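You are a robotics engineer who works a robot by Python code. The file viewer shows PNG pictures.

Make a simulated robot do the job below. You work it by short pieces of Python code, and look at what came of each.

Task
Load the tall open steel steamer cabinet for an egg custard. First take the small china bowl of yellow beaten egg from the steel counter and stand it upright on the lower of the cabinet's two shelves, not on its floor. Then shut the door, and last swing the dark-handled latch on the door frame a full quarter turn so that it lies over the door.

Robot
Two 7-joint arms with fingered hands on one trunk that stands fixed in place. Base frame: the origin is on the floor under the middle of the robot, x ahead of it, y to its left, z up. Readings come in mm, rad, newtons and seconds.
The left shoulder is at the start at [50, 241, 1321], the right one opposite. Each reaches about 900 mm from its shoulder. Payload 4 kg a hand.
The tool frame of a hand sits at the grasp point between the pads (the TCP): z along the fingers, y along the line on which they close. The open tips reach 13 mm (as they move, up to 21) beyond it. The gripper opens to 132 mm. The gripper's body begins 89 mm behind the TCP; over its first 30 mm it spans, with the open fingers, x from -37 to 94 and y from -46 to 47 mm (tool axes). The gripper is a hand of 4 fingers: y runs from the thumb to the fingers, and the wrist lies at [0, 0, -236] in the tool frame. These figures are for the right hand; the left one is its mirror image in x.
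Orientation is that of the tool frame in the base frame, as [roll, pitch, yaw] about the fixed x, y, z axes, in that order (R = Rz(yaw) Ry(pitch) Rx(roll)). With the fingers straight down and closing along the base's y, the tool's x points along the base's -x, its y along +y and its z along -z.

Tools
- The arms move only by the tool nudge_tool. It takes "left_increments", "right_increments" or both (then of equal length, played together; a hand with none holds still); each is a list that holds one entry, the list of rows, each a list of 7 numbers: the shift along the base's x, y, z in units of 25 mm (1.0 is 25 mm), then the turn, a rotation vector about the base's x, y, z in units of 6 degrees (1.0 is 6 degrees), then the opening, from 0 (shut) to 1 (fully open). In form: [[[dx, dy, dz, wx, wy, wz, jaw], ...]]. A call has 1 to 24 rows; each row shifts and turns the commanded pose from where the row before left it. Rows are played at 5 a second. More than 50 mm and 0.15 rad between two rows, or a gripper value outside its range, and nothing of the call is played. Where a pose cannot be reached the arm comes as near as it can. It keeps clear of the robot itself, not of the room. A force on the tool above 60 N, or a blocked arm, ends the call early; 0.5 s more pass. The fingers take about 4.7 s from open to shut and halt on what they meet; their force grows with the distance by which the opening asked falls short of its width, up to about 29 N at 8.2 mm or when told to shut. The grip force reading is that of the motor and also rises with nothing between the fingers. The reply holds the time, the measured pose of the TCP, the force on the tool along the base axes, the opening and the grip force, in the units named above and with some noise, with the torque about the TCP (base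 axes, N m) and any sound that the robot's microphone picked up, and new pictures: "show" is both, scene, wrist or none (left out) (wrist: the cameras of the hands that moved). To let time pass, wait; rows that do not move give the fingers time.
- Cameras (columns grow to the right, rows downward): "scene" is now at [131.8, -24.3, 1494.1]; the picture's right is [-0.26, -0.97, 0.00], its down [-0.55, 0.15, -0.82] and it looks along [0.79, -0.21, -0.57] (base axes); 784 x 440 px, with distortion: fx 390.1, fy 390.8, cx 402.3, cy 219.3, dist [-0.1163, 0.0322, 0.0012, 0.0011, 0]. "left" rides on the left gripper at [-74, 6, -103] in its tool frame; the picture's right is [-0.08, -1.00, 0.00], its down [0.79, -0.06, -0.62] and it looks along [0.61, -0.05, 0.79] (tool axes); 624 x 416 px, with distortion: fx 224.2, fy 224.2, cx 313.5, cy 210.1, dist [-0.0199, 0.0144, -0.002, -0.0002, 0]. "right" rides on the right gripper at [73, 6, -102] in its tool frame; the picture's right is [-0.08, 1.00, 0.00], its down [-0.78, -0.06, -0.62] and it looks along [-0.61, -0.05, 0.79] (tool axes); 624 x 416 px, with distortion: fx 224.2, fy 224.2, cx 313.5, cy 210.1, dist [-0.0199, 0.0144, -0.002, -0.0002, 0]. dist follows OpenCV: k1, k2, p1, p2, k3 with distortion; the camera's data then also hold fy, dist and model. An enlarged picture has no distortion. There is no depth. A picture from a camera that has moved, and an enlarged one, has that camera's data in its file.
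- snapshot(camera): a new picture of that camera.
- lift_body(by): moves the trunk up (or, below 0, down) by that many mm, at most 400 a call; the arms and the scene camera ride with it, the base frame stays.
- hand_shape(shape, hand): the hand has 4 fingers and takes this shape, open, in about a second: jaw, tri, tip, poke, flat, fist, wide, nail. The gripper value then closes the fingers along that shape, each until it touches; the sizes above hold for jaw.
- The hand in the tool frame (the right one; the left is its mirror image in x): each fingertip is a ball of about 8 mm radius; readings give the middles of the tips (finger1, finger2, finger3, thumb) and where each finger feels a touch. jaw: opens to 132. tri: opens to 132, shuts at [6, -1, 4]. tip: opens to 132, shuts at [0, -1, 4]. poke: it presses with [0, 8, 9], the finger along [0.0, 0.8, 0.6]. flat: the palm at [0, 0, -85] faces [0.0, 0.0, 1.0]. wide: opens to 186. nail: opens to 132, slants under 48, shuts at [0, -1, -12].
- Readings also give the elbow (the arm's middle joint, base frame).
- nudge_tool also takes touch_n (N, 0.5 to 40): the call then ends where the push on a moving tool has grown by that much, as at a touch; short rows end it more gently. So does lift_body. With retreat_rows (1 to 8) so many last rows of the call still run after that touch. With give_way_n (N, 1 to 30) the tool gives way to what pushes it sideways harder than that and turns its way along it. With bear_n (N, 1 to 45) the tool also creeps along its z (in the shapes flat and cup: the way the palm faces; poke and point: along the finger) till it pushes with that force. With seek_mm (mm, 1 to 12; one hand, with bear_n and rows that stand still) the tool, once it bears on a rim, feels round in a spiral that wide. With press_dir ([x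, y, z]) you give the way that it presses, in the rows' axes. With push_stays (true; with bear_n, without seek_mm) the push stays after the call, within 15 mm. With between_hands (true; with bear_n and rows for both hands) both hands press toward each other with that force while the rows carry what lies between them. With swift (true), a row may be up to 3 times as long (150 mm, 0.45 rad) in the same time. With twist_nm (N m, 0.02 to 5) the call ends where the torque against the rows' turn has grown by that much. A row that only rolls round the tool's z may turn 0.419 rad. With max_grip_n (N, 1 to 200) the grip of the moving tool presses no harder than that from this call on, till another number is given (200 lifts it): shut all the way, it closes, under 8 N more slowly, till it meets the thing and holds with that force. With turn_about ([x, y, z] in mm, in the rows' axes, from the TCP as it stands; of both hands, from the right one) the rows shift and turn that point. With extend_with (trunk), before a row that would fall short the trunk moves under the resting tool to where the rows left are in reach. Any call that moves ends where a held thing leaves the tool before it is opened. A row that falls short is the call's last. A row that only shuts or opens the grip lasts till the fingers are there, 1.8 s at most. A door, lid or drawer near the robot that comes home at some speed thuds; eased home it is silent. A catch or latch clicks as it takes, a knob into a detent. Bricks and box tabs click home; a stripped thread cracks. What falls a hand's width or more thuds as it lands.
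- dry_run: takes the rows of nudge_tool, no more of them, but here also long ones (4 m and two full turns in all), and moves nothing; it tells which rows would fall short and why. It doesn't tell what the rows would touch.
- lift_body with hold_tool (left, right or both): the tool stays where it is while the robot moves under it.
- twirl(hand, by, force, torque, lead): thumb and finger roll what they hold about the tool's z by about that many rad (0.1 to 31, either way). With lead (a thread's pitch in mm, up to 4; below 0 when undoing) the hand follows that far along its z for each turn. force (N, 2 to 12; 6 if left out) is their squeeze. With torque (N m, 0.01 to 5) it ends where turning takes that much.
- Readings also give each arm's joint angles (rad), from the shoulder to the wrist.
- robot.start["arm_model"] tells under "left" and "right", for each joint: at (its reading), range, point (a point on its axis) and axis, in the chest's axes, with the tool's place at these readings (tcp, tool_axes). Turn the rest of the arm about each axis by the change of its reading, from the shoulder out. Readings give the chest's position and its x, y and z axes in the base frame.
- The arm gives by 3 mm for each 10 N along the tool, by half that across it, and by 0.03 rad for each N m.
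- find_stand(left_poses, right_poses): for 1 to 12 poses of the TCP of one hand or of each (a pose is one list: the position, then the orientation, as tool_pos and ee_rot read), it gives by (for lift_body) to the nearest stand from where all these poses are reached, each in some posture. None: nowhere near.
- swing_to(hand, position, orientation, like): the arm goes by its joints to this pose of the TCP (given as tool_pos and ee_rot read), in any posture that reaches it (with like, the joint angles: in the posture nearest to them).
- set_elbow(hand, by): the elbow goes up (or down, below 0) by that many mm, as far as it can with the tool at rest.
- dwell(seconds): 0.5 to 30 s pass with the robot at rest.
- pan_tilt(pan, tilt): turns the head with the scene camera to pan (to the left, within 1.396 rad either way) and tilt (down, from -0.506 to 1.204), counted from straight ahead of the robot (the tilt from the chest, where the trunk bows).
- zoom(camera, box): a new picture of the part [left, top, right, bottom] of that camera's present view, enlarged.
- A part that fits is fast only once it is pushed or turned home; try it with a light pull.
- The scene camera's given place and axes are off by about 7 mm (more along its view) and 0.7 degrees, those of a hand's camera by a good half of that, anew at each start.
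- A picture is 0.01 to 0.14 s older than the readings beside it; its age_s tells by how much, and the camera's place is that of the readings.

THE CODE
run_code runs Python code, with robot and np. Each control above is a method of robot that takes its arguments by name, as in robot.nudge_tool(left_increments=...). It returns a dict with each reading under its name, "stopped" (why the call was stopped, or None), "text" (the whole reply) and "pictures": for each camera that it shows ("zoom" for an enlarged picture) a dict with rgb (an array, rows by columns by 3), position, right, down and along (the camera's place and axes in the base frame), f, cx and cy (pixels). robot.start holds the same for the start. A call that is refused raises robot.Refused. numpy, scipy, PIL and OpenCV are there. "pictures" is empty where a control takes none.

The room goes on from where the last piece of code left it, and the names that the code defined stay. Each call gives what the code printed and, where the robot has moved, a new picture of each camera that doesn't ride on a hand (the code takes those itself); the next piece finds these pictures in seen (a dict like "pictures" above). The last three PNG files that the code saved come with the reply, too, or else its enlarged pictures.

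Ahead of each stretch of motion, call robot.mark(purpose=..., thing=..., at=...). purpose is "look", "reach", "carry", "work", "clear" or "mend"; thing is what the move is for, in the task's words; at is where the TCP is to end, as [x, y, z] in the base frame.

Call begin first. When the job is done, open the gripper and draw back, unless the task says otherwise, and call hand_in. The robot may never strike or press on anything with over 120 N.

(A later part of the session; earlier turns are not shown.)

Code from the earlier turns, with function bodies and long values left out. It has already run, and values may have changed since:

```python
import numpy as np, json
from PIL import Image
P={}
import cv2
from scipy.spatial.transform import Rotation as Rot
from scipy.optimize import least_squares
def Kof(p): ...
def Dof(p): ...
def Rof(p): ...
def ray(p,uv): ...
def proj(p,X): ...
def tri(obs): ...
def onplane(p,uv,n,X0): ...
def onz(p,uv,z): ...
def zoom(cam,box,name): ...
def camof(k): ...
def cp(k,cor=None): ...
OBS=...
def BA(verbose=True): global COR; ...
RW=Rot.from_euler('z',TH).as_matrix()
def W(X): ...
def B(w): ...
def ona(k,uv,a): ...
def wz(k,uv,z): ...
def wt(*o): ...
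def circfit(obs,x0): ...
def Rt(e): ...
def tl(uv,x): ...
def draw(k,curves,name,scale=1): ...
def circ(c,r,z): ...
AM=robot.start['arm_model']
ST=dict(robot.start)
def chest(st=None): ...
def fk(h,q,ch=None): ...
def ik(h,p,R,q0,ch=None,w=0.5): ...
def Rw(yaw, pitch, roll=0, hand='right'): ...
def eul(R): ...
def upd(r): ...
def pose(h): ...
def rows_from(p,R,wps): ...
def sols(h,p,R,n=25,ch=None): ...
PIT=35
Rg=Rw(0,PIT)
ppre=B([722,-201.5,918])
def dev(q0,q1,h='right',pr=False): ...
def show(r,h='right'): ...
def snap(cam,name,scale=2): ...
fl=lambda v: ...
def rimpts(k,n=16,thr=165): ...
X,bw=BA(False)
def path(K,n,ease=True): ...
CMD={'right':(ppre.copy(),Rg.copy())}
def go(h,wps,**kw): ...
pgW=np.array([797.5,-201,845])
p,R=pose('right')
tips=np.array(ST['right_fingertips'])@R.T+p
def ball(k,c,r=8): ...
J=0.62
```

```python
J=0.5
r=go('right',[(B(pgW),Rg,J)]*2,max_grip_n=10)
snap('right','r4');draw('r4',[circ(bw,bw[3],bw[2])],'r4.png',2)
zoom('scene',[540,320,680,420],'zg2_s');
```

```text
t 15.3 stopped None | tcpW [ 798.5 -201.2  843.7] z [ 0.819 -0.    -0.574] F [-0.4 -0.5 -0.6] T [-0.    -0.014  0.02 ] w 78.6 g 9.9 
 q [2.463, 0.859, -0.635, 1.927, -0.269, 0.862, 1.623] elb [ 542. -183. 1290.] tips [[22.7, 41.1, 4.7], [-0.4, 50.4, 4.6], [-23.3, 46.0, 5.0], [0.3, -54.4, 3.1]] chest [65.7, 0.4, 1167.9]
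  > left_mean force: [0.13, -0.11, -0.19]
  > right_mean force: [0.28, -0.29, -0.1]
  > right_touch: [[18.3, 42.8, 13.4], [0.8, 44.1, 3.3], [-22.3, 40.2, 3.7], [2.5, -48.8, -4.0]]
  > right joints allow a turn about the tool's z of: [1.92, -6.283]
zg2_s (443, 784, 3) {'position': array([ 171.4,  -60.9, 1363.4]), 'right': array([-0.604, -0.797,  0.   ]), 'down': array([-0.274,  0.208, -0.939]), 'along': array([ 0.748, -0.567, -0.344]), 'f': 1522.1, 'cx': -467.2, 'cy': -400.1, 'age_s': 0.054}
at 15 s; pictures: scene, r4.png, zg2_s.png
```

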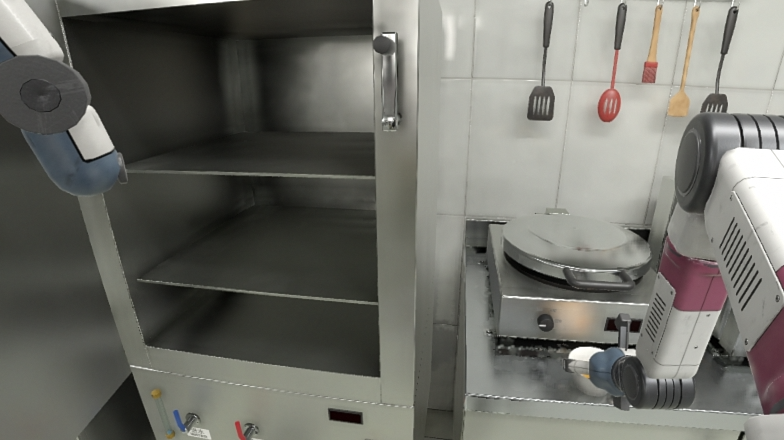

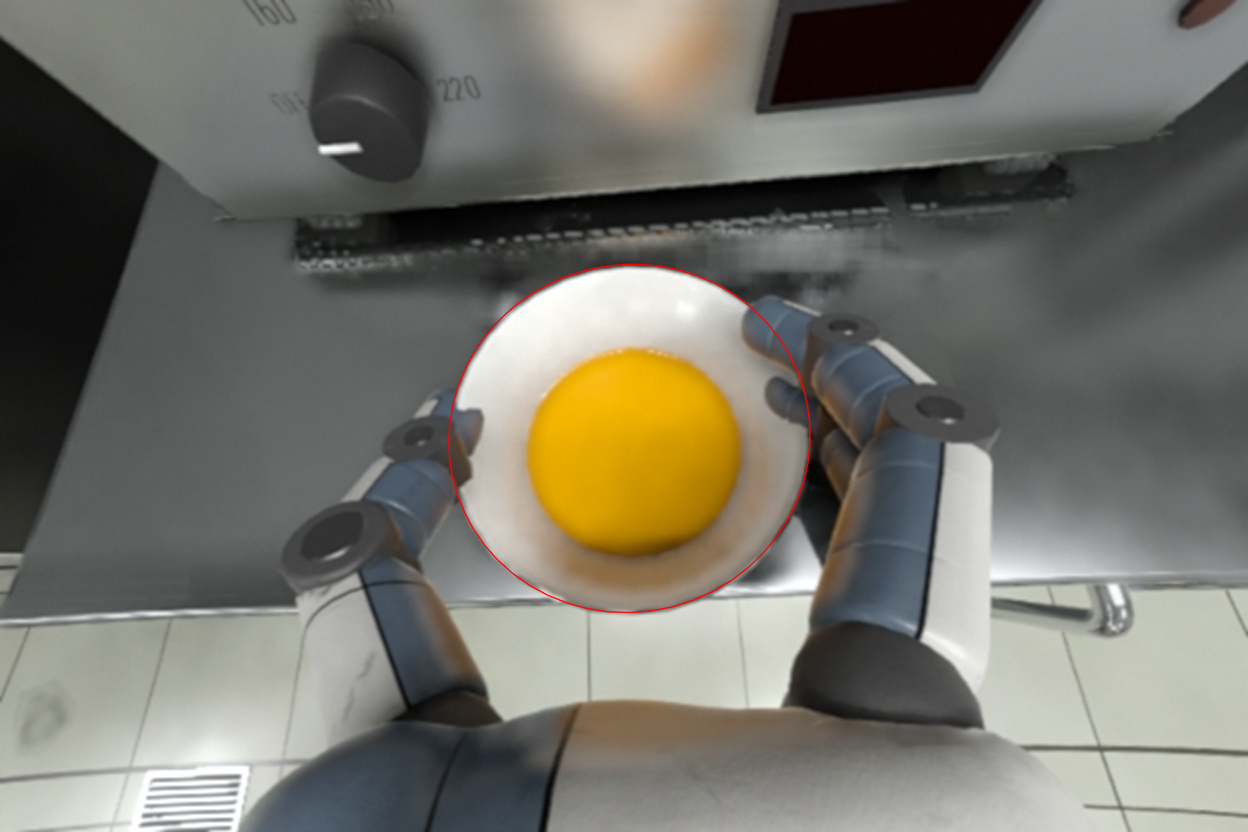

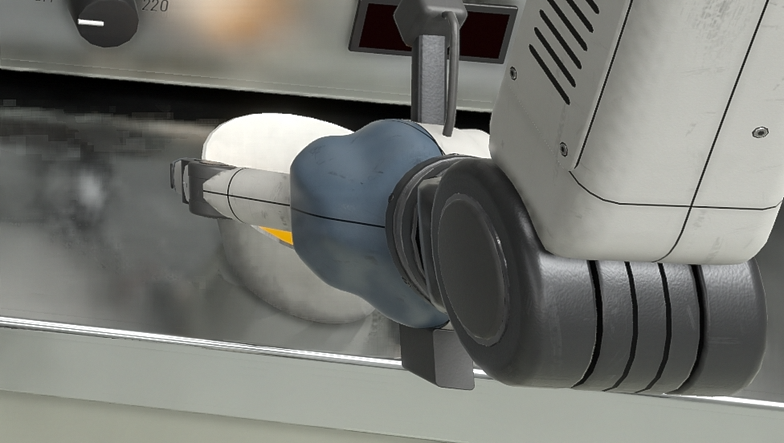

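```python
p,R=pose('right');RIM_T=(circ(bw,bw[3],bw[2])-p)@R;BOT_T=(circ(bw,34,799)-p)@R;zgrasp=p[2]
robot.mark(purpose='carry',thing='bowl of beaten egg',at=fl(B([895,365,992])))
r=go('right',[(B(pgW+[0,0,d]),Rg,J) for d in (3,9,17,25,30)])
def inhand(name):
    snap('right',name);p,R=pose('right');draw(name,[RIM_T@R.T+p],name+'.png',2)
inhand('r5')
```

```text
t 16.7 stopped None | tcpW [ 798.5 -201.1  873.8] z [ 0.82   0.002 -0.573] F [-0.8  0.4 -1.9] T [ 0.021 -0.021 -0.01 ] w 76.5 g 9.7 
 q [2.559, 0.799, -0.712, 1.979, -0.279, 0.827, 1.646] elb [ 529. -174. 1320.] tips [[22.4, 37.2, 5.0], [-0.4, 50.4, 4.6], [-23.3, 46.0, 5.0], [0.5, -55.3, 4.5]] chest [65.7, 0.2, 1167.9]
  > right_touch: [-, [0.9, 44.7, 2.7], [-22.1, 40.3, 3.4], [1.6, -48.3, -5.5]]
  > right joints allow a turn about the tool's z of: [1.745, -6.283]
at 17 s; pictures: scene, r5.png
```

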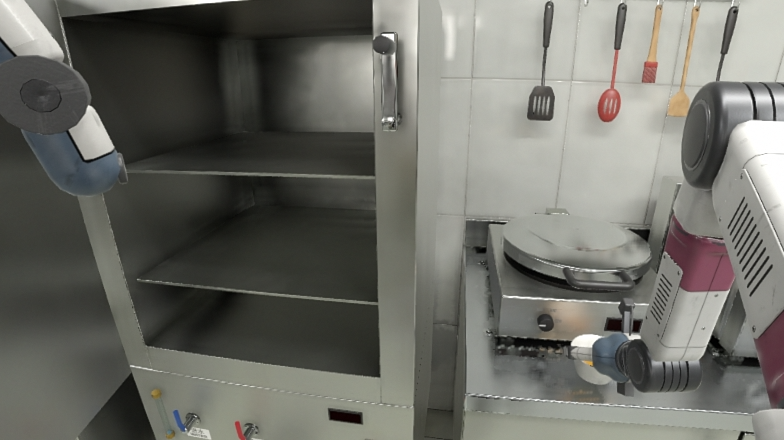

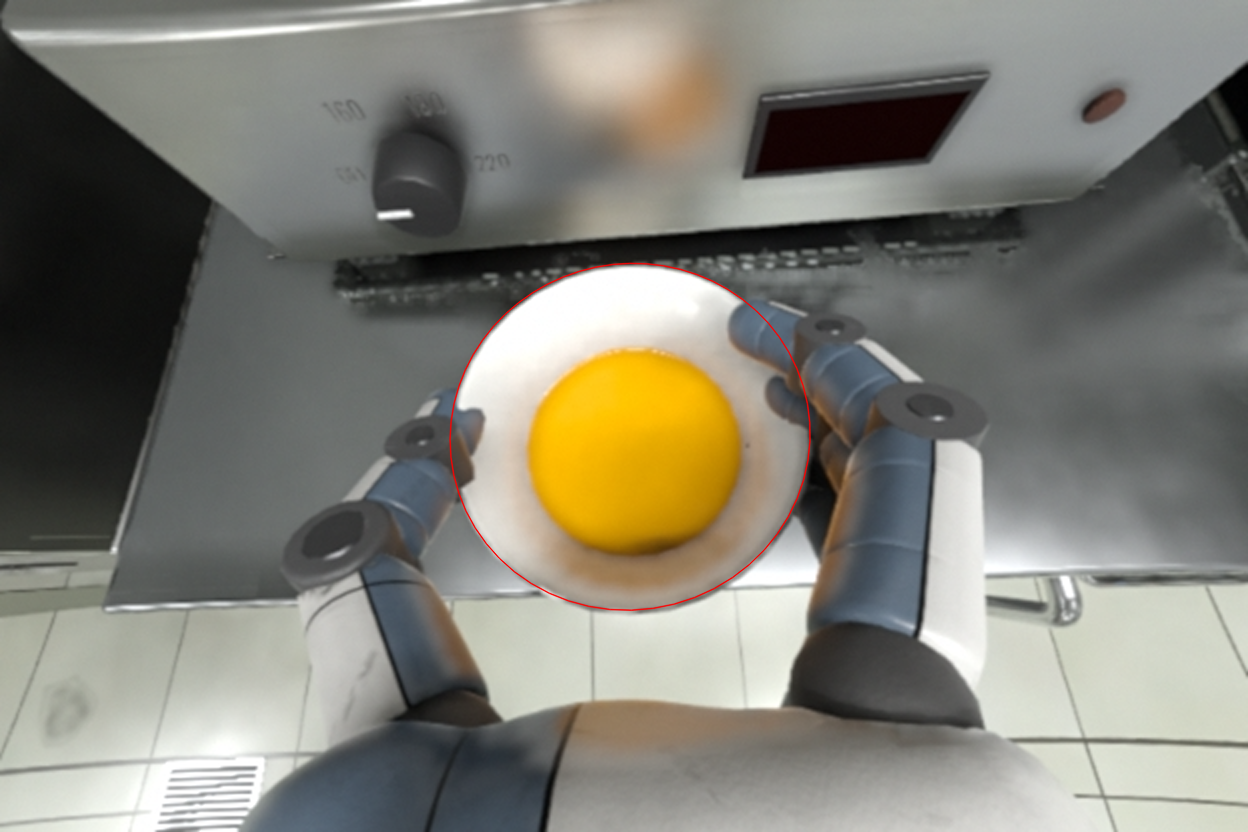

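```python
K=[[797.5,-201,875,0],[778,-170,920,5],[720,-40,988,19],[672,120,1015,32],[676,265,1020,38],[735,345,1020,33]]
ks=path(K,24)
hp=np.array([[x,y,z] for x in (-40,40) for y,z in [(-70,10),(68,10),(75,-40),(47,-100),(65,-236)]]+[[94,20,-102],[94,-20,-102]]);hp=np.r_[hp,RIM_T]
def boxd(Pw,lo,hi): return np.linalg.norm(np.maximum(0,np.maximum(np.array(lo)-Pw,Pw-np.array(hi))),axis=1).min()
BOX={'post':([771,150,0],[1400,221,1600]),'griddle':([880,-430,800],[1400,-20,1010]),'latch':([660,172,1288],[772,198,1422]),'upper':([803,221,1189],[1400,781,1198]),'lower':([803,221,940],[1400,781,948])}
def clear(ks,pts):
    return {n:round(min(boxd(W(pts@Rw(k[3],PIT).T+B(k[:3])),*b) for k in ks)) for n,b in BOX.items()}
c=clear(path(K,100),hp);print(c)
wps=[(B(k[:3]),Rw(k[3],PIT),J) for k in ks]
t=robot.dry_run(right_increments=[rows_from(*CMD['right'],wps)])['text'];print(t)
if 'every row' in t and min(c.values())>22:
    r=go('right',wps);inhand('r6')
```

```text
{'post': 29, 'griddle': 35, 'latch': 105, 'upper': 89, 'lower': 55}
every row is in reach
right fingertips at the last pose, as now bent (base frame): [[774.0, -314.0, 1036.0], [758.0, -324.0, 1017.0], [746.0, -318.0, 998.0], [779.0, -221.0, 1018.0]]
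t 22.1 stopped None | tcpW [ 734.9  346.5 1019.4] z [ 0.687  0.449 -0.572] F [ 0.1 -0.2 -1.5] T [ 0.021 -0.035 -0.01 ] w 76.5 g 10.0 
 q [2.466, -0.206, -0.187, 1.667, 0.073, 0.251, 1.854] elb [ 373.  125. 1376.] tips [[22.4, 37.2, 5.0], [-0.4, 50.4, 4.6], [-23.3, 46.0, 5.0], [0.5, -55.3, 4.5]] chest [65.8, 0.3, 1167.6]
  > right_touch: [-, [0.7, 45.5, 3.7], [-22.6, 39.9, 3.2], [2.2, -47.6, -4.9]]
  > right joints allow a turn about the tool's z of: [3.84, -0.524]
at 22 s; pictures: scene, r6.png
```

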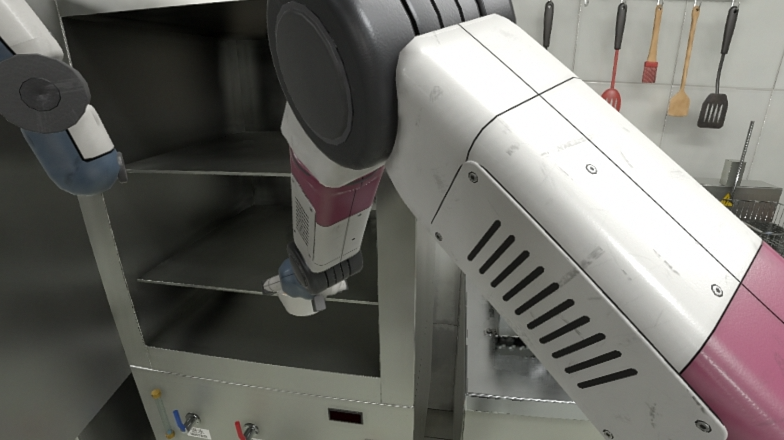

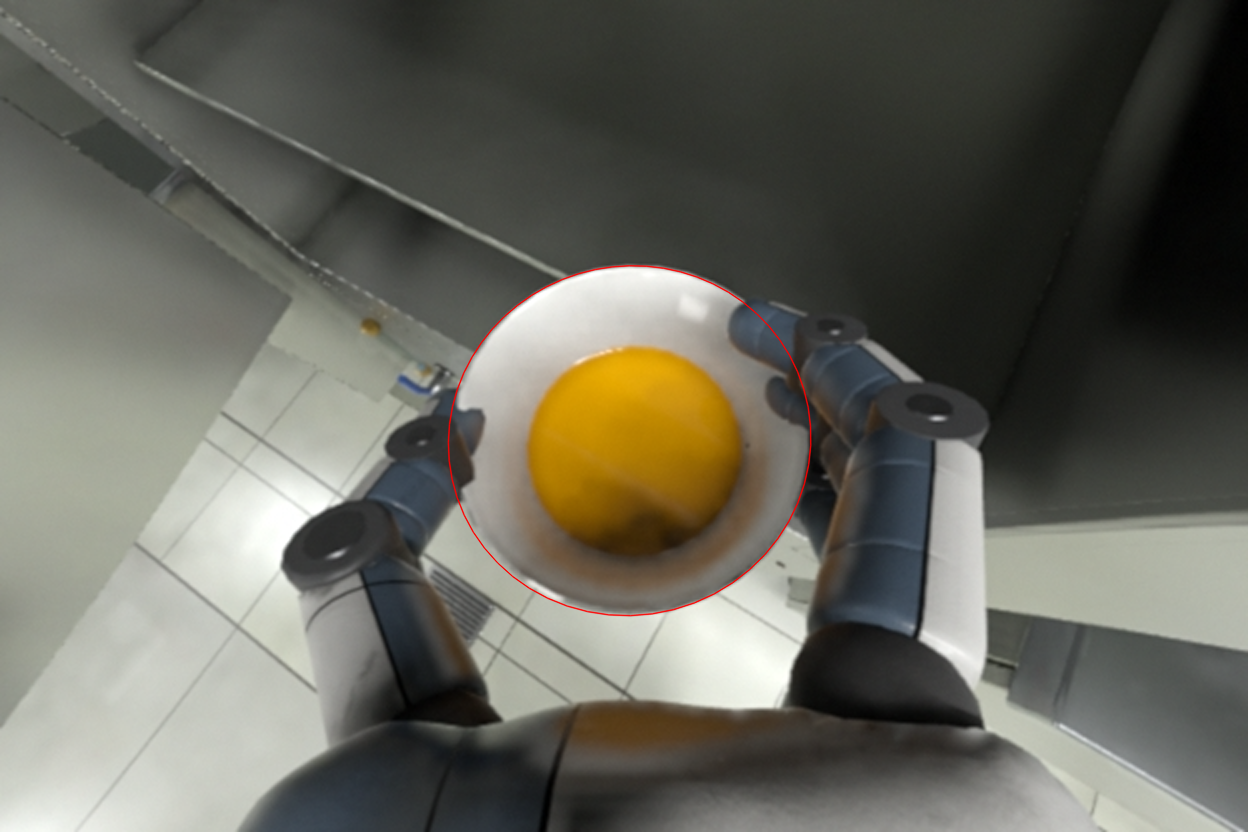

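```python
print(wt(*OBS['shelf_l'],('r6',(68,31))),ona('r6',(280,136),804),ona('r6',(180,88),804))
print('door',wt(('r6',(145.5,148.5)),('zh2_s',(614,320))),wz('r6',(0,363.5),742),wz('r6',(68,271),742))
K=[[735,345,1020,33],[810,364,1018,26],[875,369,1012,20],[898,370,1000,19]]
ks=path(K,11);c=clear(path(K,60),hp);print(c)
wps=[(B(k[:3]),Rw(k[3],PIT),J) for k in ks]
t=robot.dry_run(right_increments=[rows_from(*CMD['right'],wps+[(wps[-1][0]-[0,0,15],wps[-1][1],J)])])['text'];print(t)
zs=ona('r6',(280,136),804)[2]
if 'every row' in t and min(c.values())>12 and abs(zs-947)<8:
    r=go('right',wps);inhand('r7');zoom('scene',[240,180,400,320],'zin_s')
```

```text
(array([803.399, 780.067, 948.269]), [0.6, 1.3, 0.7, 0.4, 0.5]) [804.    436.207 943.777] [804.    584.393 942.829]
door (array([735.114, 800.367, 744.966]), [0.1, 0.1]) [306.09  726.235 742.   ] [462.046 750.667 742.   ]
{'post': 35, 'griddle': 301, 'latch': 102, 'upper': 36, 'lower': 13}
every row is in reach
right fingertips at the last pose, as now bent (base frame): [[897.0, -413.0, 1001.0], [879.0, -419.0, 982.0], [869.0, -409.0, 963.0], [924.0, -324.0, 983.0]]
t 24.7 stopped None | tcpW [898.8 370.8 999. ] z [ 0.775  0.267 -0.574] F [ 0.6  1.1 -1.4] T [ 0.028 -0.    -0.01 ] w 76.5 g 10.6 
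 q [1.936, -0.136, -0.642, 0.712, 0.291, -0.302, 2.047] elb [ 450.  148. 1216.] tips [[22.4, 37.2, 5.0], [-0.4, 50.4, 4.6], [-23.3, 46.0, 5.0], [0.5, -55.3, 4.5]] chest [65.8, 0.3, 1167.7]
  > right_touch: [-, [0.7, 45.3, 2.5], [-22.2, 40.3, 3.4], [1.7, -47.9, -4.1]]
  > right joints allow a turn about the tool's z of: [1.222, -5.76]
zin_s (443, 784, 3) {'position': array([ 171.7,  -61. , 1363.2]), 'right': array([-0.604, -0.797,  0.   ]), 'down': array([-0.274,  0.208, -0.939]), 'along': array([ 0.748, -0.567, -0.344]), 'f': 1205.2, 'cx': 653.5, 'cy': 124.2, 'age_s': 0.044}
at 25 s; pictures: scene, r7.png, zin_s.png
```

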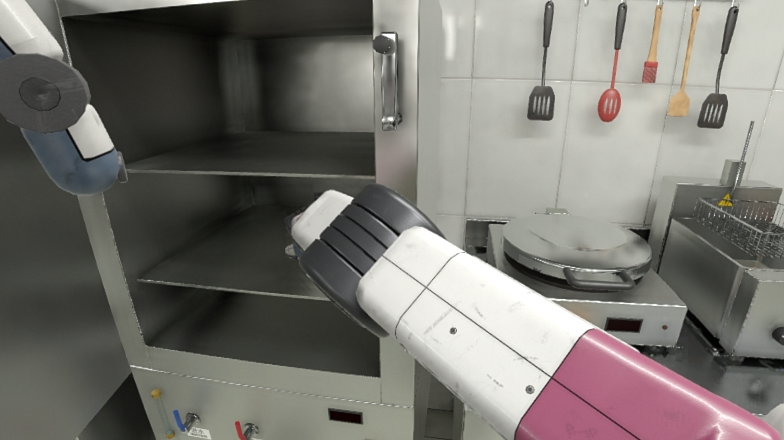

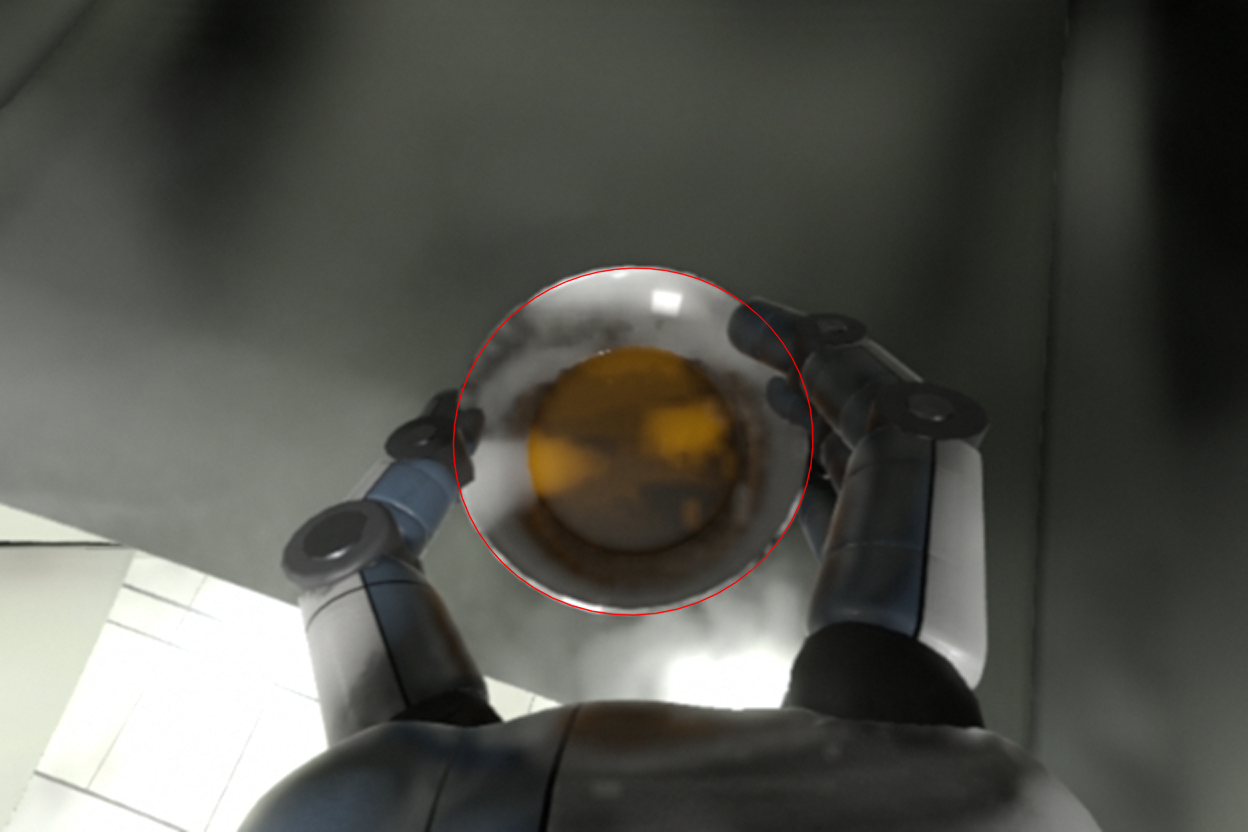

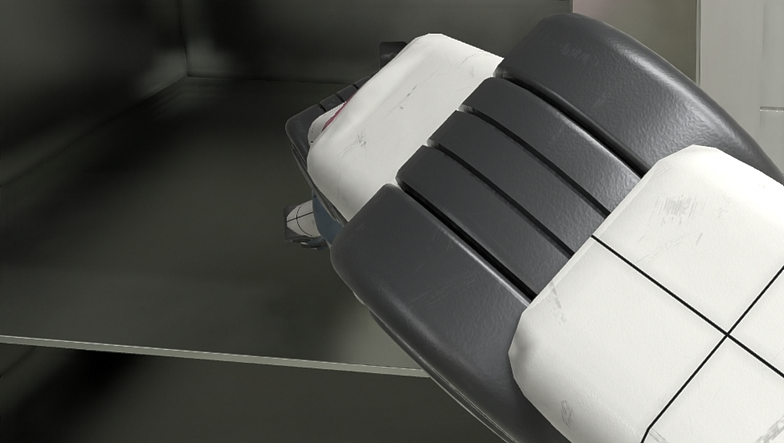

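```python
p,R=CMD['right']
r=go('right',[(p-[0,0,d],R,J) for d in (2,4,5.5,7,8.5,10,11.5,13,14.5)],touch_n=2.5)
inhand('r8')
```

```text
t 26.5 stopped stopped in row 6 (right hand): the force on the tool changed by as much as was asked; the commanded pose now lies on the row's line, as far along as the tool got | tcpW [897.8 370.8 993.4] z [ 0.773  0.268 -0.575] F [ 0.6 -0.3  0.2] T [-0.071  0.028  0.01 ] w 76.5 g 9.8 
 q [1.927, -0.136, -0.646, 0.714, 0.291, -0.295, 2.049] elb [ 452.  149. 1215.] tips [[22.4, 37.2, 5.0], [-0.4, 50.4, 4.6], [-23.3, 46.0, 5.0], [0.5, -55.3, 4.5]] chest [65.7, 0.4, 1167.6]
  > right_touch: [-, [1.5, 45.1, 3.1], [-22.2, 40.5, 2.9], [2.6, -47.8, -4.2]]
  > right joints allow a turn about the tool's z of: [1.222, -5.76]
  > stopped in row 6 (right hand): the force on the tool changed by as much as was asked; the commanded pose now lies on the row's line, as far along as the tool got
at 26 s; pictures: scene, r8.png
```

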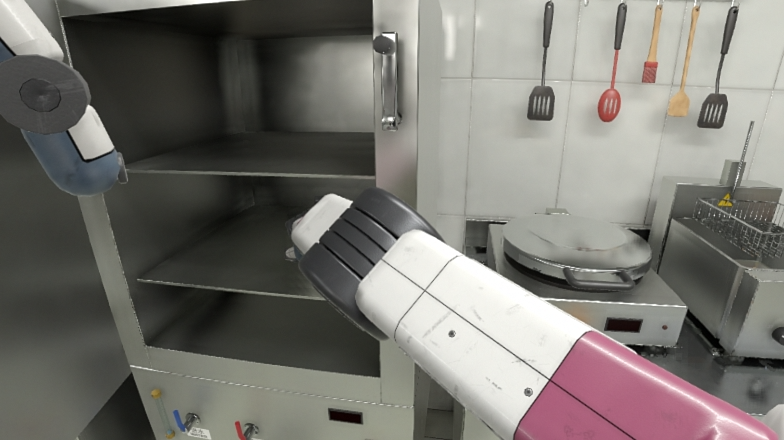

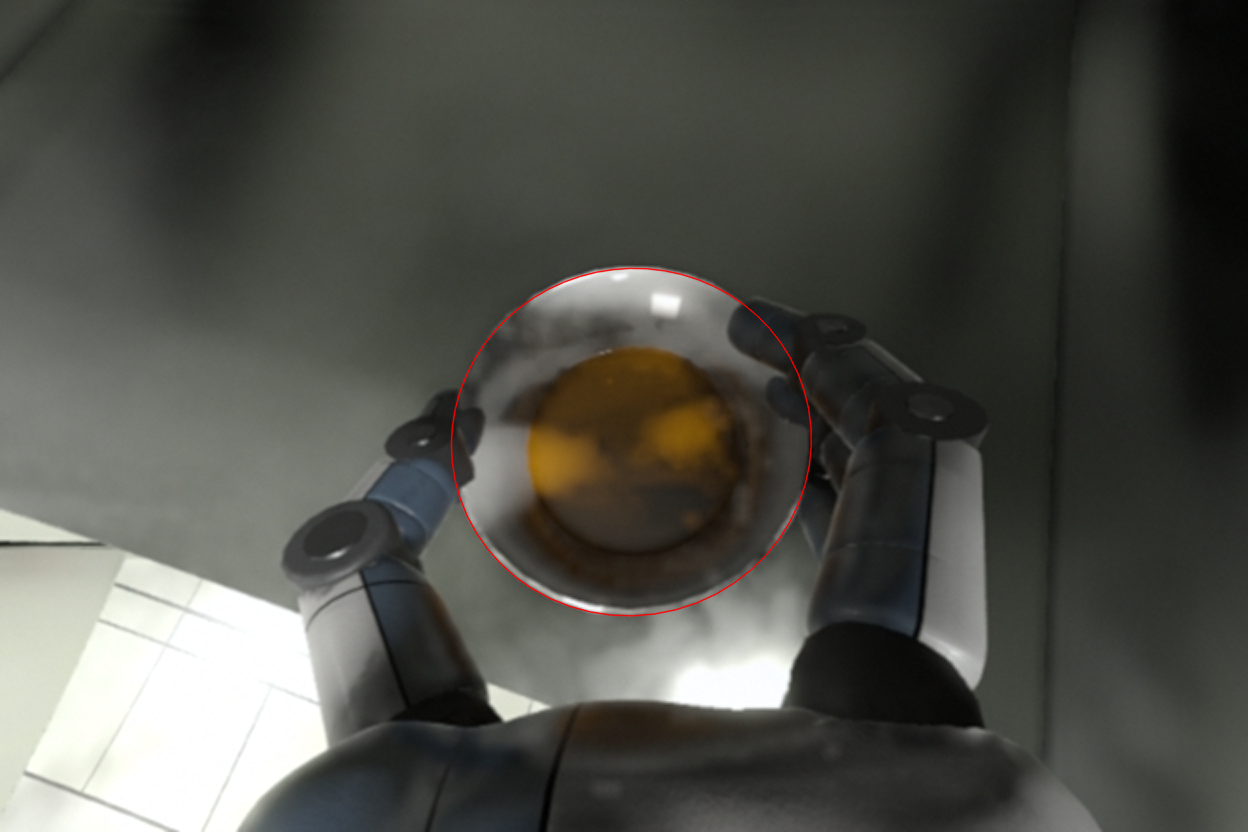

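```python
robot.mark(purpose='clear',thing='bowl of beaten egg',at=fl(B([620,20,1300])))
p,R=pose('right');CMD['right']=(p,R)
r=go('right',[(p,R,1.0)]*2)
snap('right','r9');draw('r9',[RIM_T@R.T+p],'r9.png',2)
RIM_PL=RIM_T@R.T+p;print(W(RIM_PL.mean(0)))
for nm,p,R in [('wait',B([620,20,1300]),Rw(10,0)),('l0',B([680,185,1400]),Rw(0,0)),('l1',B([680,285,1300]),Rw(0,0,-90))]:
    print(nm,W(R[:,0]))
    for q in sols('right',p,R,20): print(q,W(fk('right',q)[2][3]).round())
```

```text
t 28.2 stopped None | tcpW [897.8 370.8 993.4] z [ 0.773  0.271 -0.574] F [-0.3  0.8  0.4] T [ 0.021  0.021 -0.01 ] w 131.7 g 0.1 
 q [1.929, -0.136, -0.644, 0.716, 0.293, -0.291, 2.049] elb [ 451.  150. 1216.] tips [[23.7, 74.8, 4.2], [-0.1, 74.1, 5.5], [-22.3, 74.2, 5.4], [-0.5, -75.5, 4.2]] chest [65.8, 0.4, 1167.6]
  > left_mean force: [-0.03, 0.06, 0.03]
  > right_mean force: [0.37, 0.08, 0.4]
  > right joints allow a turn about the tool's z of: [1.222, -5.76]
[ 893.789  371.332 1000.046]
wait [0. 0. 1.]
l0 [0. 0. 1.]
[-0.373  2.495 -2.192  1.902  0.8    1.733  0.094] [ 474. -132. 1408.]
[-0.725  2.383 -1.73   1.902 -2.609 -1.927  2.982] [ 530. -115. 1336.]
[-0.725  2.383 -1.73   1.902 -2.609 -1.927  2.982] [ 530. -115. 1336.]
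[-0.898  2.377 -1.511  1.902 -2.745 -1.987  2.852] [ 546. -100. 1303.]
[-0.898  2.377 -1.511  1.902  0.397  1.987 -0.29 ] [ 546. -100. 1303.]
[-0.898  2.377 -1.511  1.902  0.397  1.987 -0.29 ] [ 546. -100. 1303.]
[2.947 0.506 0.69  1.902 0.953 1.564 0.235] [ 424. -129. 1449.]
[ 2.855  0.589  0.828  1.902 -2.271 -1.66  -2.982] [ 453. -132. 1427.]
[2.816 0.617 0.885 1.902 0.838 1.695 0.129] [ 463. -132. 1418.]
[ 2.599  0.72   1.177  1.902  0.67   1.841 -0.029] [ 505. -126. 1372.]
[ 2.243  0.764  1.631  1.902  0.397  1.987 -0.29 ] [ 546. -100. 1303.]
l1 [0. 1. 0.]
[ 2.895 -0.381  0.038  1.755  1.442  0.903 -0.81 ] [ 245.   86. 1448.]
[ 2.852 -0.117  0.272  1.755  1.259  1.184 -0.883] [ 316.   43. 1462.]
[ 2.8    0.03   0.411  1.756 -1.991 -1.341  2.196] [ 359.   21. 1456.]
[ 2.475  0.424  0.958  1.756 -2.414 -1.782  1.878] [ 488.  -21. 1376.]
[ 2.059  0.553  1.514  1.755  0.283  1.987 -1.647] [ 545.  -15. 1268.]
[ 1.586  0.442  2.141  1.756 -0.284  1.987 -2.153] [ 545.   29. 1141.]
[ 1.575  0.436  2.157  1.756  2.842 -1.983  0.975] [ 544.   30. 1138.]
[ 1.575  0.436  2.157  1.756  2.842 -1.983  0.975] [ 544.   30. 1138.]
[ 1.323  0.197  2.546  1.756  2.454 -1.81   0.638] [ 496.   83. 1060.]
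at 28 s; pictures: scene, r9.png
```

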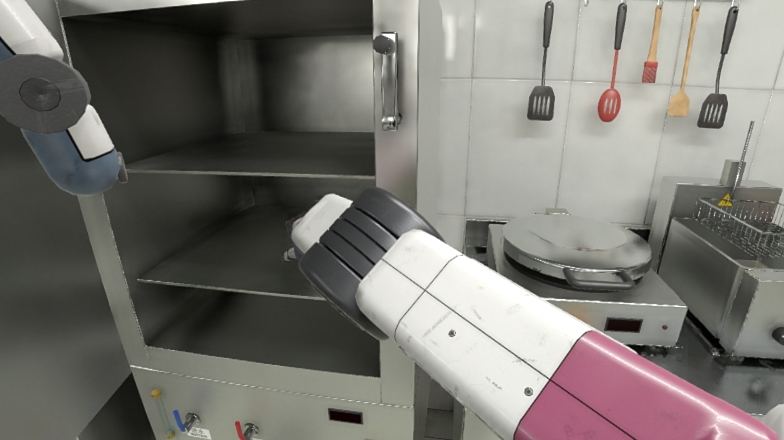

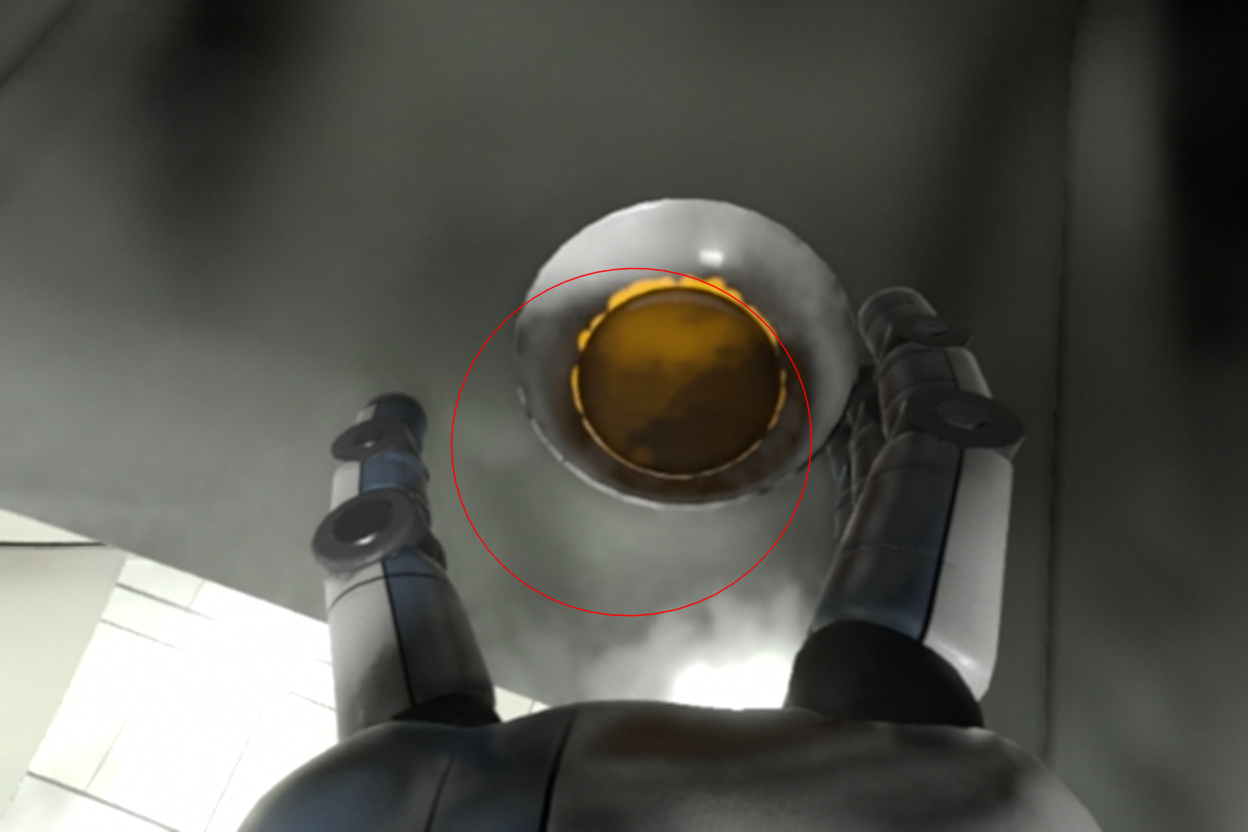

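```python
def bright(k,g=0.55,scale=2):
    im=(255*(P[k]['rgb']/255.)**g).astype(np.uint8);P[k]=dict(P[k]);P[k]['rgb']=im
    Image.fromarray(cv2.resize(im,None,fx=scale,fy=scale,interpolation=cv2.INTER_CUBIC)).save(k+'.png')
zoom('right',[235,85,480,275],'zb9_r');bright('zb9_r')
snap('right','r10');bright('r10',0.5)
pts=[(513,350),(530,285),(590,225),(680,197),(770,218),(835,280),(857,335),(820,455),(760,495),(680,506),(600,484),(540,432)]
Y=np.array([W(onz(cp('r9'),(u/2,v/2),1000)) for u,v in pts])
s_=least_squares(lambda x:np.hypot(Y[:,0]-x[0],Y[:,1]-x[1])-x[2],[*Y.mean(0)[:2],50]);print(s_.x,np.std(s_.fun))
```

```text
zb9_r (414, 624, 3) {'position': array([ 858.5, -358. , 1112.4]), 'right': array([-0.475, -0.878, -0.064]), 'down': array([-0.833,  0.472, -0.289]), 'along': array([ 0.284, -0.084, -0.955]), 'f': 485.8, 'cx': 215.4, 'cy': 271.4, 'age_s': 0.019}
[923.966 361.867  51.74 ] 0.49263627880429
at 28 s; pictures: zb9_r.png, r10.png
```

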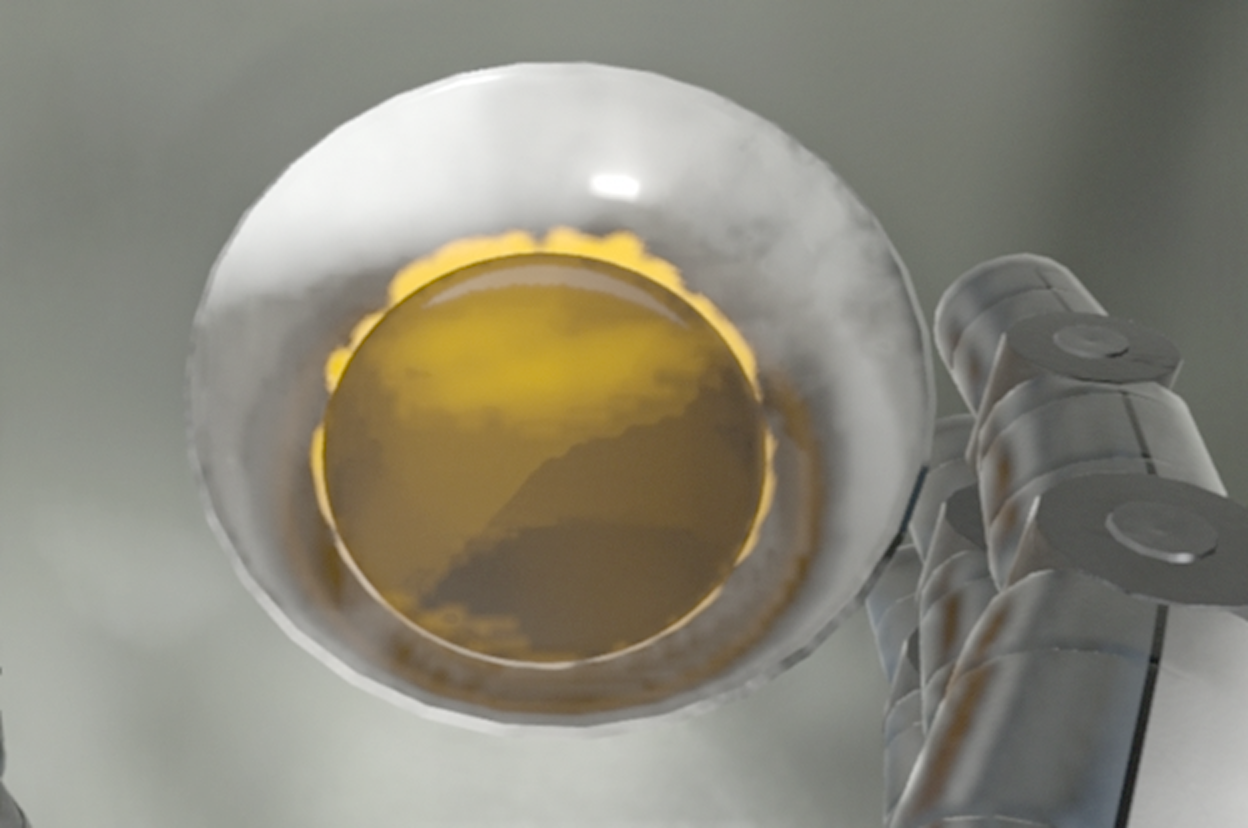

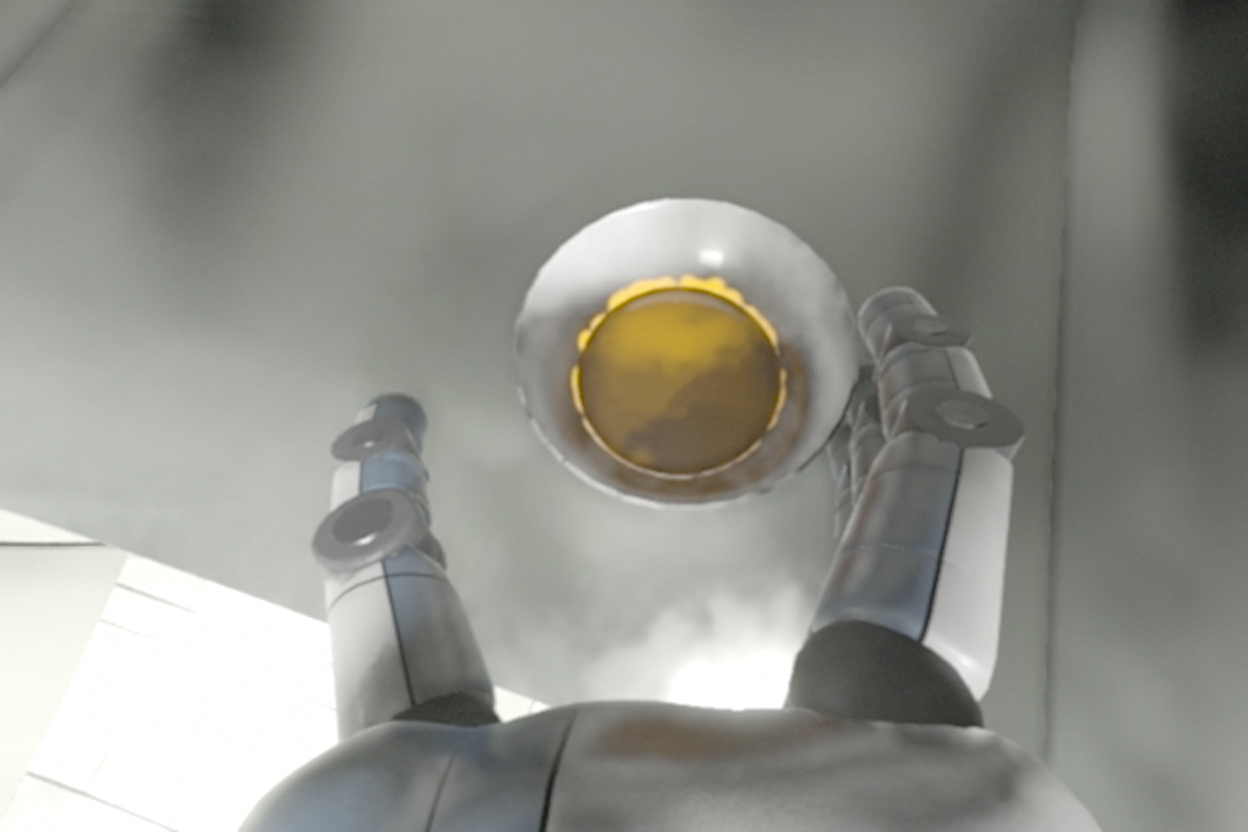

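```python
pts=[(323,450),(360,340),(440,272),(545,251),(650,276),(735,355),(767,460),(735,570),(650,642),(545,662),(440,635),(355,555)]
Y=np.array([W(onz(cp('zb9_r'),(u/2,v/2),1000-28.3)) for u,v in pts])
s_=least_squares(lambda x:np.hypot(Y[:,0]-x[0],Y[:,1]-x[1])-x[2],[*Y.mean(0)[:2],50]);print('egg',s_.x,np.std(s_.fun))
PIV=np.array([0,185.3,1300.6])
def Ra(deg): return Rot.from_rotvec(RW[:,0]*np.radians(-deg)).as_matrix()
def lpose(deg,R0,a=678,rad=100):
    t=np.radians(deg);return B(PIV+[a,rad*np.sin(t),rad*np.cos(t)]),Ra(deg)@R0
def margin(h,q): rg=np.array(AM[h]['range']);return np.minimum(q-rg[:,0],rg[:,1]-q).min()
for yaw,pit,roll in [(0,0,0),(15,0,0),(0,0,90),(20,0,90),(35,0,90),(20,0,45),(20,-15,90),(20,15,90)]:
    R0=Rw(yaw,pit,roll);print(yaw,pit,roll)
    for nm,(p,R) in [('wait',(B([675,75,1400]),R0)),('0',lpose(0,R0)),('90',lpose(90,R0))]:
        S=[q for q in sols('right',p,R,14) if q[0]>0.5]
        if S:q=max(S,key=lambda q:margin('right',q));print('   ',nm,q,round(margin('right',q),2),W(fk('right',q)[2][3]).round())
        else:print('   ',nm,None)
```

```text
egg [923.294 361.583  37.087] 0.3516235300138138
0 0 0
    wait [ 2.798  1.015  1.114  2.163  0.678  1.846 -0.134] 0.16 [ 502. -231. 1339.]
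    0 [ 2.476  0.747  1.339  1.903  0.579  1.907 -0.117] 0.1 [ 522. -118. 1348.]
    90 [ 2.808  0.016  0.403  1.757  1.163  1.331 -0.941] 0.16 [ 355.   23. 1458.]
15 0 0
    wait [ 2.707  1.232  1.318  2.241  0.689  1.607 -0.327] 0.26 [ 511. -274. 1280.]
    0 [ 2.278  0.933  1.653  2.039  0.516  1.724 -0.309] 0.28 [ 548. -157. 1290.]
    90 [ 2.657  0.338  0.822  1.649  1.15   1.547 -1.305] 0.31 [ 445.  -27. 1421.]
0 0 90
    wait [2.802 1.014 1.109 2.163 0.68  1.844 1.439] 0.16 [ 501. -231. 1340.]
    0 [2.442 0.752 1.382 1.904 0.554 1.922 1.429] 0.09 [ 526. -116. 1342.]
    90 [ 2.739  0.149  0.544  1.757 -2.089 -1.475 -2.585] 0.23 [ 396.    5. 1444.]
20 0 90
    wait [2.198 1.287 1.914 2.251 0.668 1.6   1.072] 0.26 [ 531. -264. 1232.]
    0 [2.205 0.986 1.758 2.068 0.529 1.645 1.201] 0.36 [ 553. -170. 1271.]
    90 [2.729 0.282 0.728 1.598 1.321 1.433 0.228] 0.24 [ 423.  -26. 1438.]
35 0 90
    wait [ 2.589  1.465  1.526  2.225 -2.241 -1.198 -2.182] 0.29 [ 500. -319. 1215.]
    0 [2.476 1.162 1.468 2.101 0.718 1.225 1.198] 0.41 [ 530. -240. 1276.]
    90 [ 2.665  0.343  0.871  1.408  1.513  1.493 -0.011] 0.3 [ 443.  -30. 1424.]
20 0 45
    wait [2.947 1.27  1.074 2.251 0.75  1.452 0.459] 0.02 [ 496. -297. 1280.]
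    0 [2.255 0.99  1.697 2.068 0.546 1.629 0.442] 0.38 [ 549. -174. 1279.]
    90 [ 2.848  0.114  0.489  1.598  1.512  1.216 -0.523] 0.12 [ 367.   -9. 1464.]
20 -15 90
    wait [2.207 1.385 1.715 2.363 0.311 1.434 1.234] 0.15 [ 521. -289. 1213.]
    0 [2.521 1.019 1.206 2.168 0.266 1.508 1.526] 0.35 [ 532. -202. 1305.]
    90 [2.626 0.592 0.999 1.792 1.039 1.419 0.152] 0.34 [ 489.  -93. 1392.]
20 15 90
    wait [ 2.632  1.2    1.538  2.069 -2.123 -1.648 -2.088] 0.34 [ 515. -263. 1286.]
    0 [ 2.567  0.917  1.435  1.893 -2.186 -1.589 -1.918] 0.4 [ 520. -180. 1338.]
    90 [2.321 0.319 1.251 1.339 0.933 1.987 0.014] 0.02 [ 486.   30. 1349.]
at 28 s; pictures: none, as the robot has not moved
```

```python
opts={'t25_0':Rw(0,-25,0),'t25_25':Ra(-25)@Rw(0,-25,0),'t25_45':Ra(-45)@Rw(0,-25,0),'t25_90':Ra(-20)@Rw(25,0,90)}
for n,R0 in opts.items():
    print(n,W(R0[:,2]),W(R0[:,1]))
    for nm,(p,R) in [('wait',(B([660,45,1400]),R0)),('pre',lpose(0,R0,630)),('0',lpose(0,R0)),('90',lpose(90,R0)),('post',lpose(90,R0,590))]:
        S=[q for q in sols('right',p,R,14) if q[0]>0.5]
        if S:q=max(S,key=lambda q:margin('right',q));print('   ',nm,q,round(margin('right',q),2),W(fk('right',q)[2][3]).round())
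        else:print('   ',nm,None)
    p,R=CMD['right']
    wps=[(B([840,351,1010]),Rw(19,35),1),(B([720,310,1050]),Rw(28,30),1),(B([670,160,1150]),Rw(28,15),1),(B([690,20,1300]),Rw(20,5),1),(B([630,110,1390]),R0,1),(*lpose(0,R0,630),1)]+[(*lpose(d,R0),0) for d in (0,22,45,67,92)]+[(*lpose(90,R0,590),1)]
    print(robot.dry_run(right_increments=[rows_from(p,R,wps)])['text'].split('\n')[0])
```

```text
t25_0 [ 0.906 -0.     0.423] [-0. -1.  0.]
    wait [ 2.612  1.223  1.1    2.397  0.002  1.842 -0.197] 0.12 [ 522. -262. 1268.]
    pre [ 1.64   0.699  2.101  2.128 -0.5    1.913 -0.723] 0.09 [ 571.  -55. 1161.]
    0 [2.458 0.778 1.08  2.031 0.08  1.902 0.012] 0.1 [ 531. -124. 1333.]
    90 [ 2.235  0.835  1.357  2.031 -2.751 -1.508  1.56 ] 0.11 [ 553. -120. 1286.]
    post [ 2.591  0.625  1.044  2.193  0.63   1.622 -1.257] 0.32 [ 498.  -97. 1381.]
right hand would fall short: row 5, 6, 7, 8 (row 5: joint 5, 7 at its end (1 is at the shoulder); short by 56.0 mm and 0.262 rad; another posture of the arm reaches the last pose; with extend_with the robot looks for a place from which the rows are in reach)
t25_25 [ 0.906 -0.179  0.383] [ 0.    -0.906 -0.423]
    wait [ 1.612  1.02   2.217  2.3   -0.384  1.987 -0.292] 0.02 [ 571. -166. 1163.]
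    pre [2.834 0.317 0.622 1.987 0.74  1.968 0.926] 0.04 [ 412.  -57. 1453.]
    0 [ 1.805  0.695  1.889  1.894 -0.441  1.987 -0.131] 0.02 [ 568.  -52. 1201.]
    90 [ 2.049  0.834  1.454  2.05   0.083  1.586 -1.19 ] 0.42 [ 566. -106. 1245.]
    post [ 1.329  0.484  2.318  2.214 -0.363  1.793 -1.901] 0.21 [ 541.    2. 1067.]
right hand would fall short: row 5, 6, 7, 8, 9, 10 (row 5: joint 5, 7 at its end (1 is at the shoulder); short by 80.0 mm and 0.471 rad; another posture of the arm reaches the last pose; with extend_with the robot looks for a place from which the rows are in reach)
t25_45 [ 0.906 -0.299  0.299] [-0.    -0.707 -0.707]
    wait [ 1.418  0.742  2.524  2.206 -0.672  1.987 -0.283] 0.02 [ 570.  -81. 1112.]
    pre [ 2.84   0.221  0.605  1.866 -2.199 -1.956 -1.872] 0.05 [ 390.  -33. 1460.]
    0 [2.785 0.272 0.561 1.774 0.847 1.878 1.233] 0.13 [ 414.  -36. 1447.]
    90 [ 1.478  0.716  2.058  2.012 -0.356  1.589 -1.234] 0.42 [ 568.  -63. 1115.]
    post [ 2.42   0.533  1.     2.173  0.263  1.925 -0.466] 0.08 [ 512.  -45. 1353.]
right hand would fall short: row 5, 6, 7, 8, 9, 10, 11 (row 5: joint 5, 7 at its end (1 is at the shoulder); short by 91.0 mm and 0.698 rad; another posture of the arm reaches the last pose; with extend_with the robot looks for a place from which the rows are in reach)
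t25_90 [0.906 0.397 0.145] [ 0.     0.342 -0.94 ]
    wait [2.754 1.478 1.316 2.386 0.609 1.377 1.468] 0.13 [ 496. -324. 1214.]
    pre [2.109 1.002 1.844 2.251 0.381 1.688 1.554] 0.26 [ 558. -170. 1254.]
    0 [ 2.258  1.071  1.609  2.149 -2.752 -1.491 -1.521] 0.11 [ 548. -198. 1265.]
    90 [2.572 0.529 1.064 1.674 1.12  1.541 0.422] 0.4 [ 487.  -66. 1390.]
    post [ 2.542  0.483  1.247  1.826 -1.986 -1.778 -2.603] 0.23 [ 482.  -49. 1393.]
right hand would fall short: row 5, 6, 7, 8, 9, 10, 11, 12 (row 5: joint 7 at its end (1 is at the shoulder); short by 117.0 mm and 1.588 rad; another posture of the arm reaches the last pose; with extend_with the robot looks for a place from which the rows are in reach)
at 28 s; pictures: scene
```

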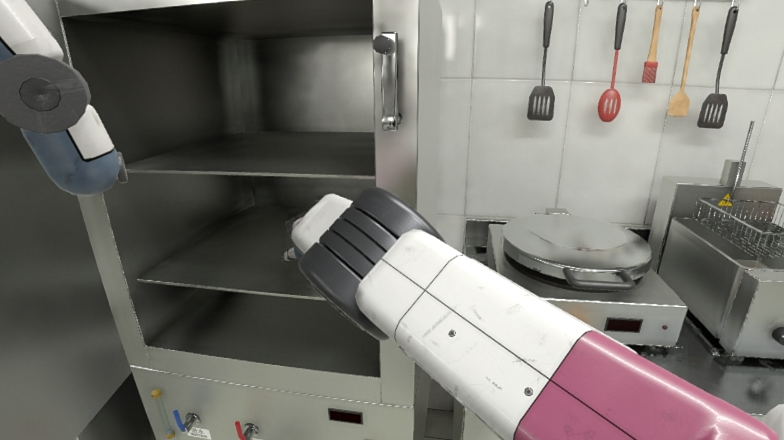

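```python
R0L=Rw(25,0,90)
p,R=CMD['right'];w0=W(p)
def dry(h,wps,start=None):
    p,R=start or CMD.get(h) or pose(h);return robot.dry_run(**{h+'_increments':[rows_from(p,R,wps)]})['text'].split('\n')[0]
cands={
'A':[[*w0,19,35,0],[850,355,1004,20,35,0],[740,330,1025,31,35,0],[680,230,1070,35,32,10],[670,110,1180,30,20,45],[690,60,1330,25,5,85]],
'B':[[*w0,19,35,0],[850,355,1004,20,35,0],[740,330,1025,33,33,0],[680,250,1080,42,25,0],[670,140,1200,38,12,30],[690,60,1330,25,5,85]],
'C':[[*w0,19,35,0],[850,355,1004,22,33,0],[740,330,1035,36,25,0],[680,250,1100,45,15,10],[670,140,1220,40,8,45],[690,60,1330,25,5,85]],
}
for n,K in cands.items():
    wps=[(B(k[:3]),Rw(*k[3:6]),1) for k in path(K,16)]
    more=[(*lpose(0,R0L,640),1)]+[(*lpose(d,R0L),0) for d in (0,22,45,67,92)]+[(*lpose(90,R0L,590),1)]
    print(n,dry('right',wps),'|',dry('right',wps+more))
```

```text
A right hand would fall short: row 11, 12, 13, 14, 15, 16 (row 11: the arm would meet the robot's body; short by 29.0 mm and 0.157 rad; another posture of the arm reaches the last pose; with extend_with the robot looks for a place from which the rows are in reach) | right hand would fall short: row 11, 12, 13, 14, 15, 16, 17, 18, 19, 20, 21, 22, 23 (row 11: the arm would meet the robot's body; short by 29.0 mm and 0.157 rad; another posture of the arm reaches the last pose; with extend_with the robot looks for a place from which the rows are in reach)
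B right hand would fall short: row 12, 13, 14, 15, 16 (row 12: the arm would meet the robot's body; short by 36.0 mm and 0.192 rad; another posture of the arm reaches the last pose; with extend_with the robot looks for a place from which the rows are in reach) | right hand would fall short: row 12, 13, 14, 15, 16, 17, 18, 19, 20, 21, 22, 23 (row 12: the arm would meet the robot's body; short by 36.0 mm and 0.192 rad; another posture of the arm reaches the last pose; with extend_with the robot looks for a place from which the rows are in reach)
C every row is in reach | every row is in reach
at 28 s; pictures: scene
```

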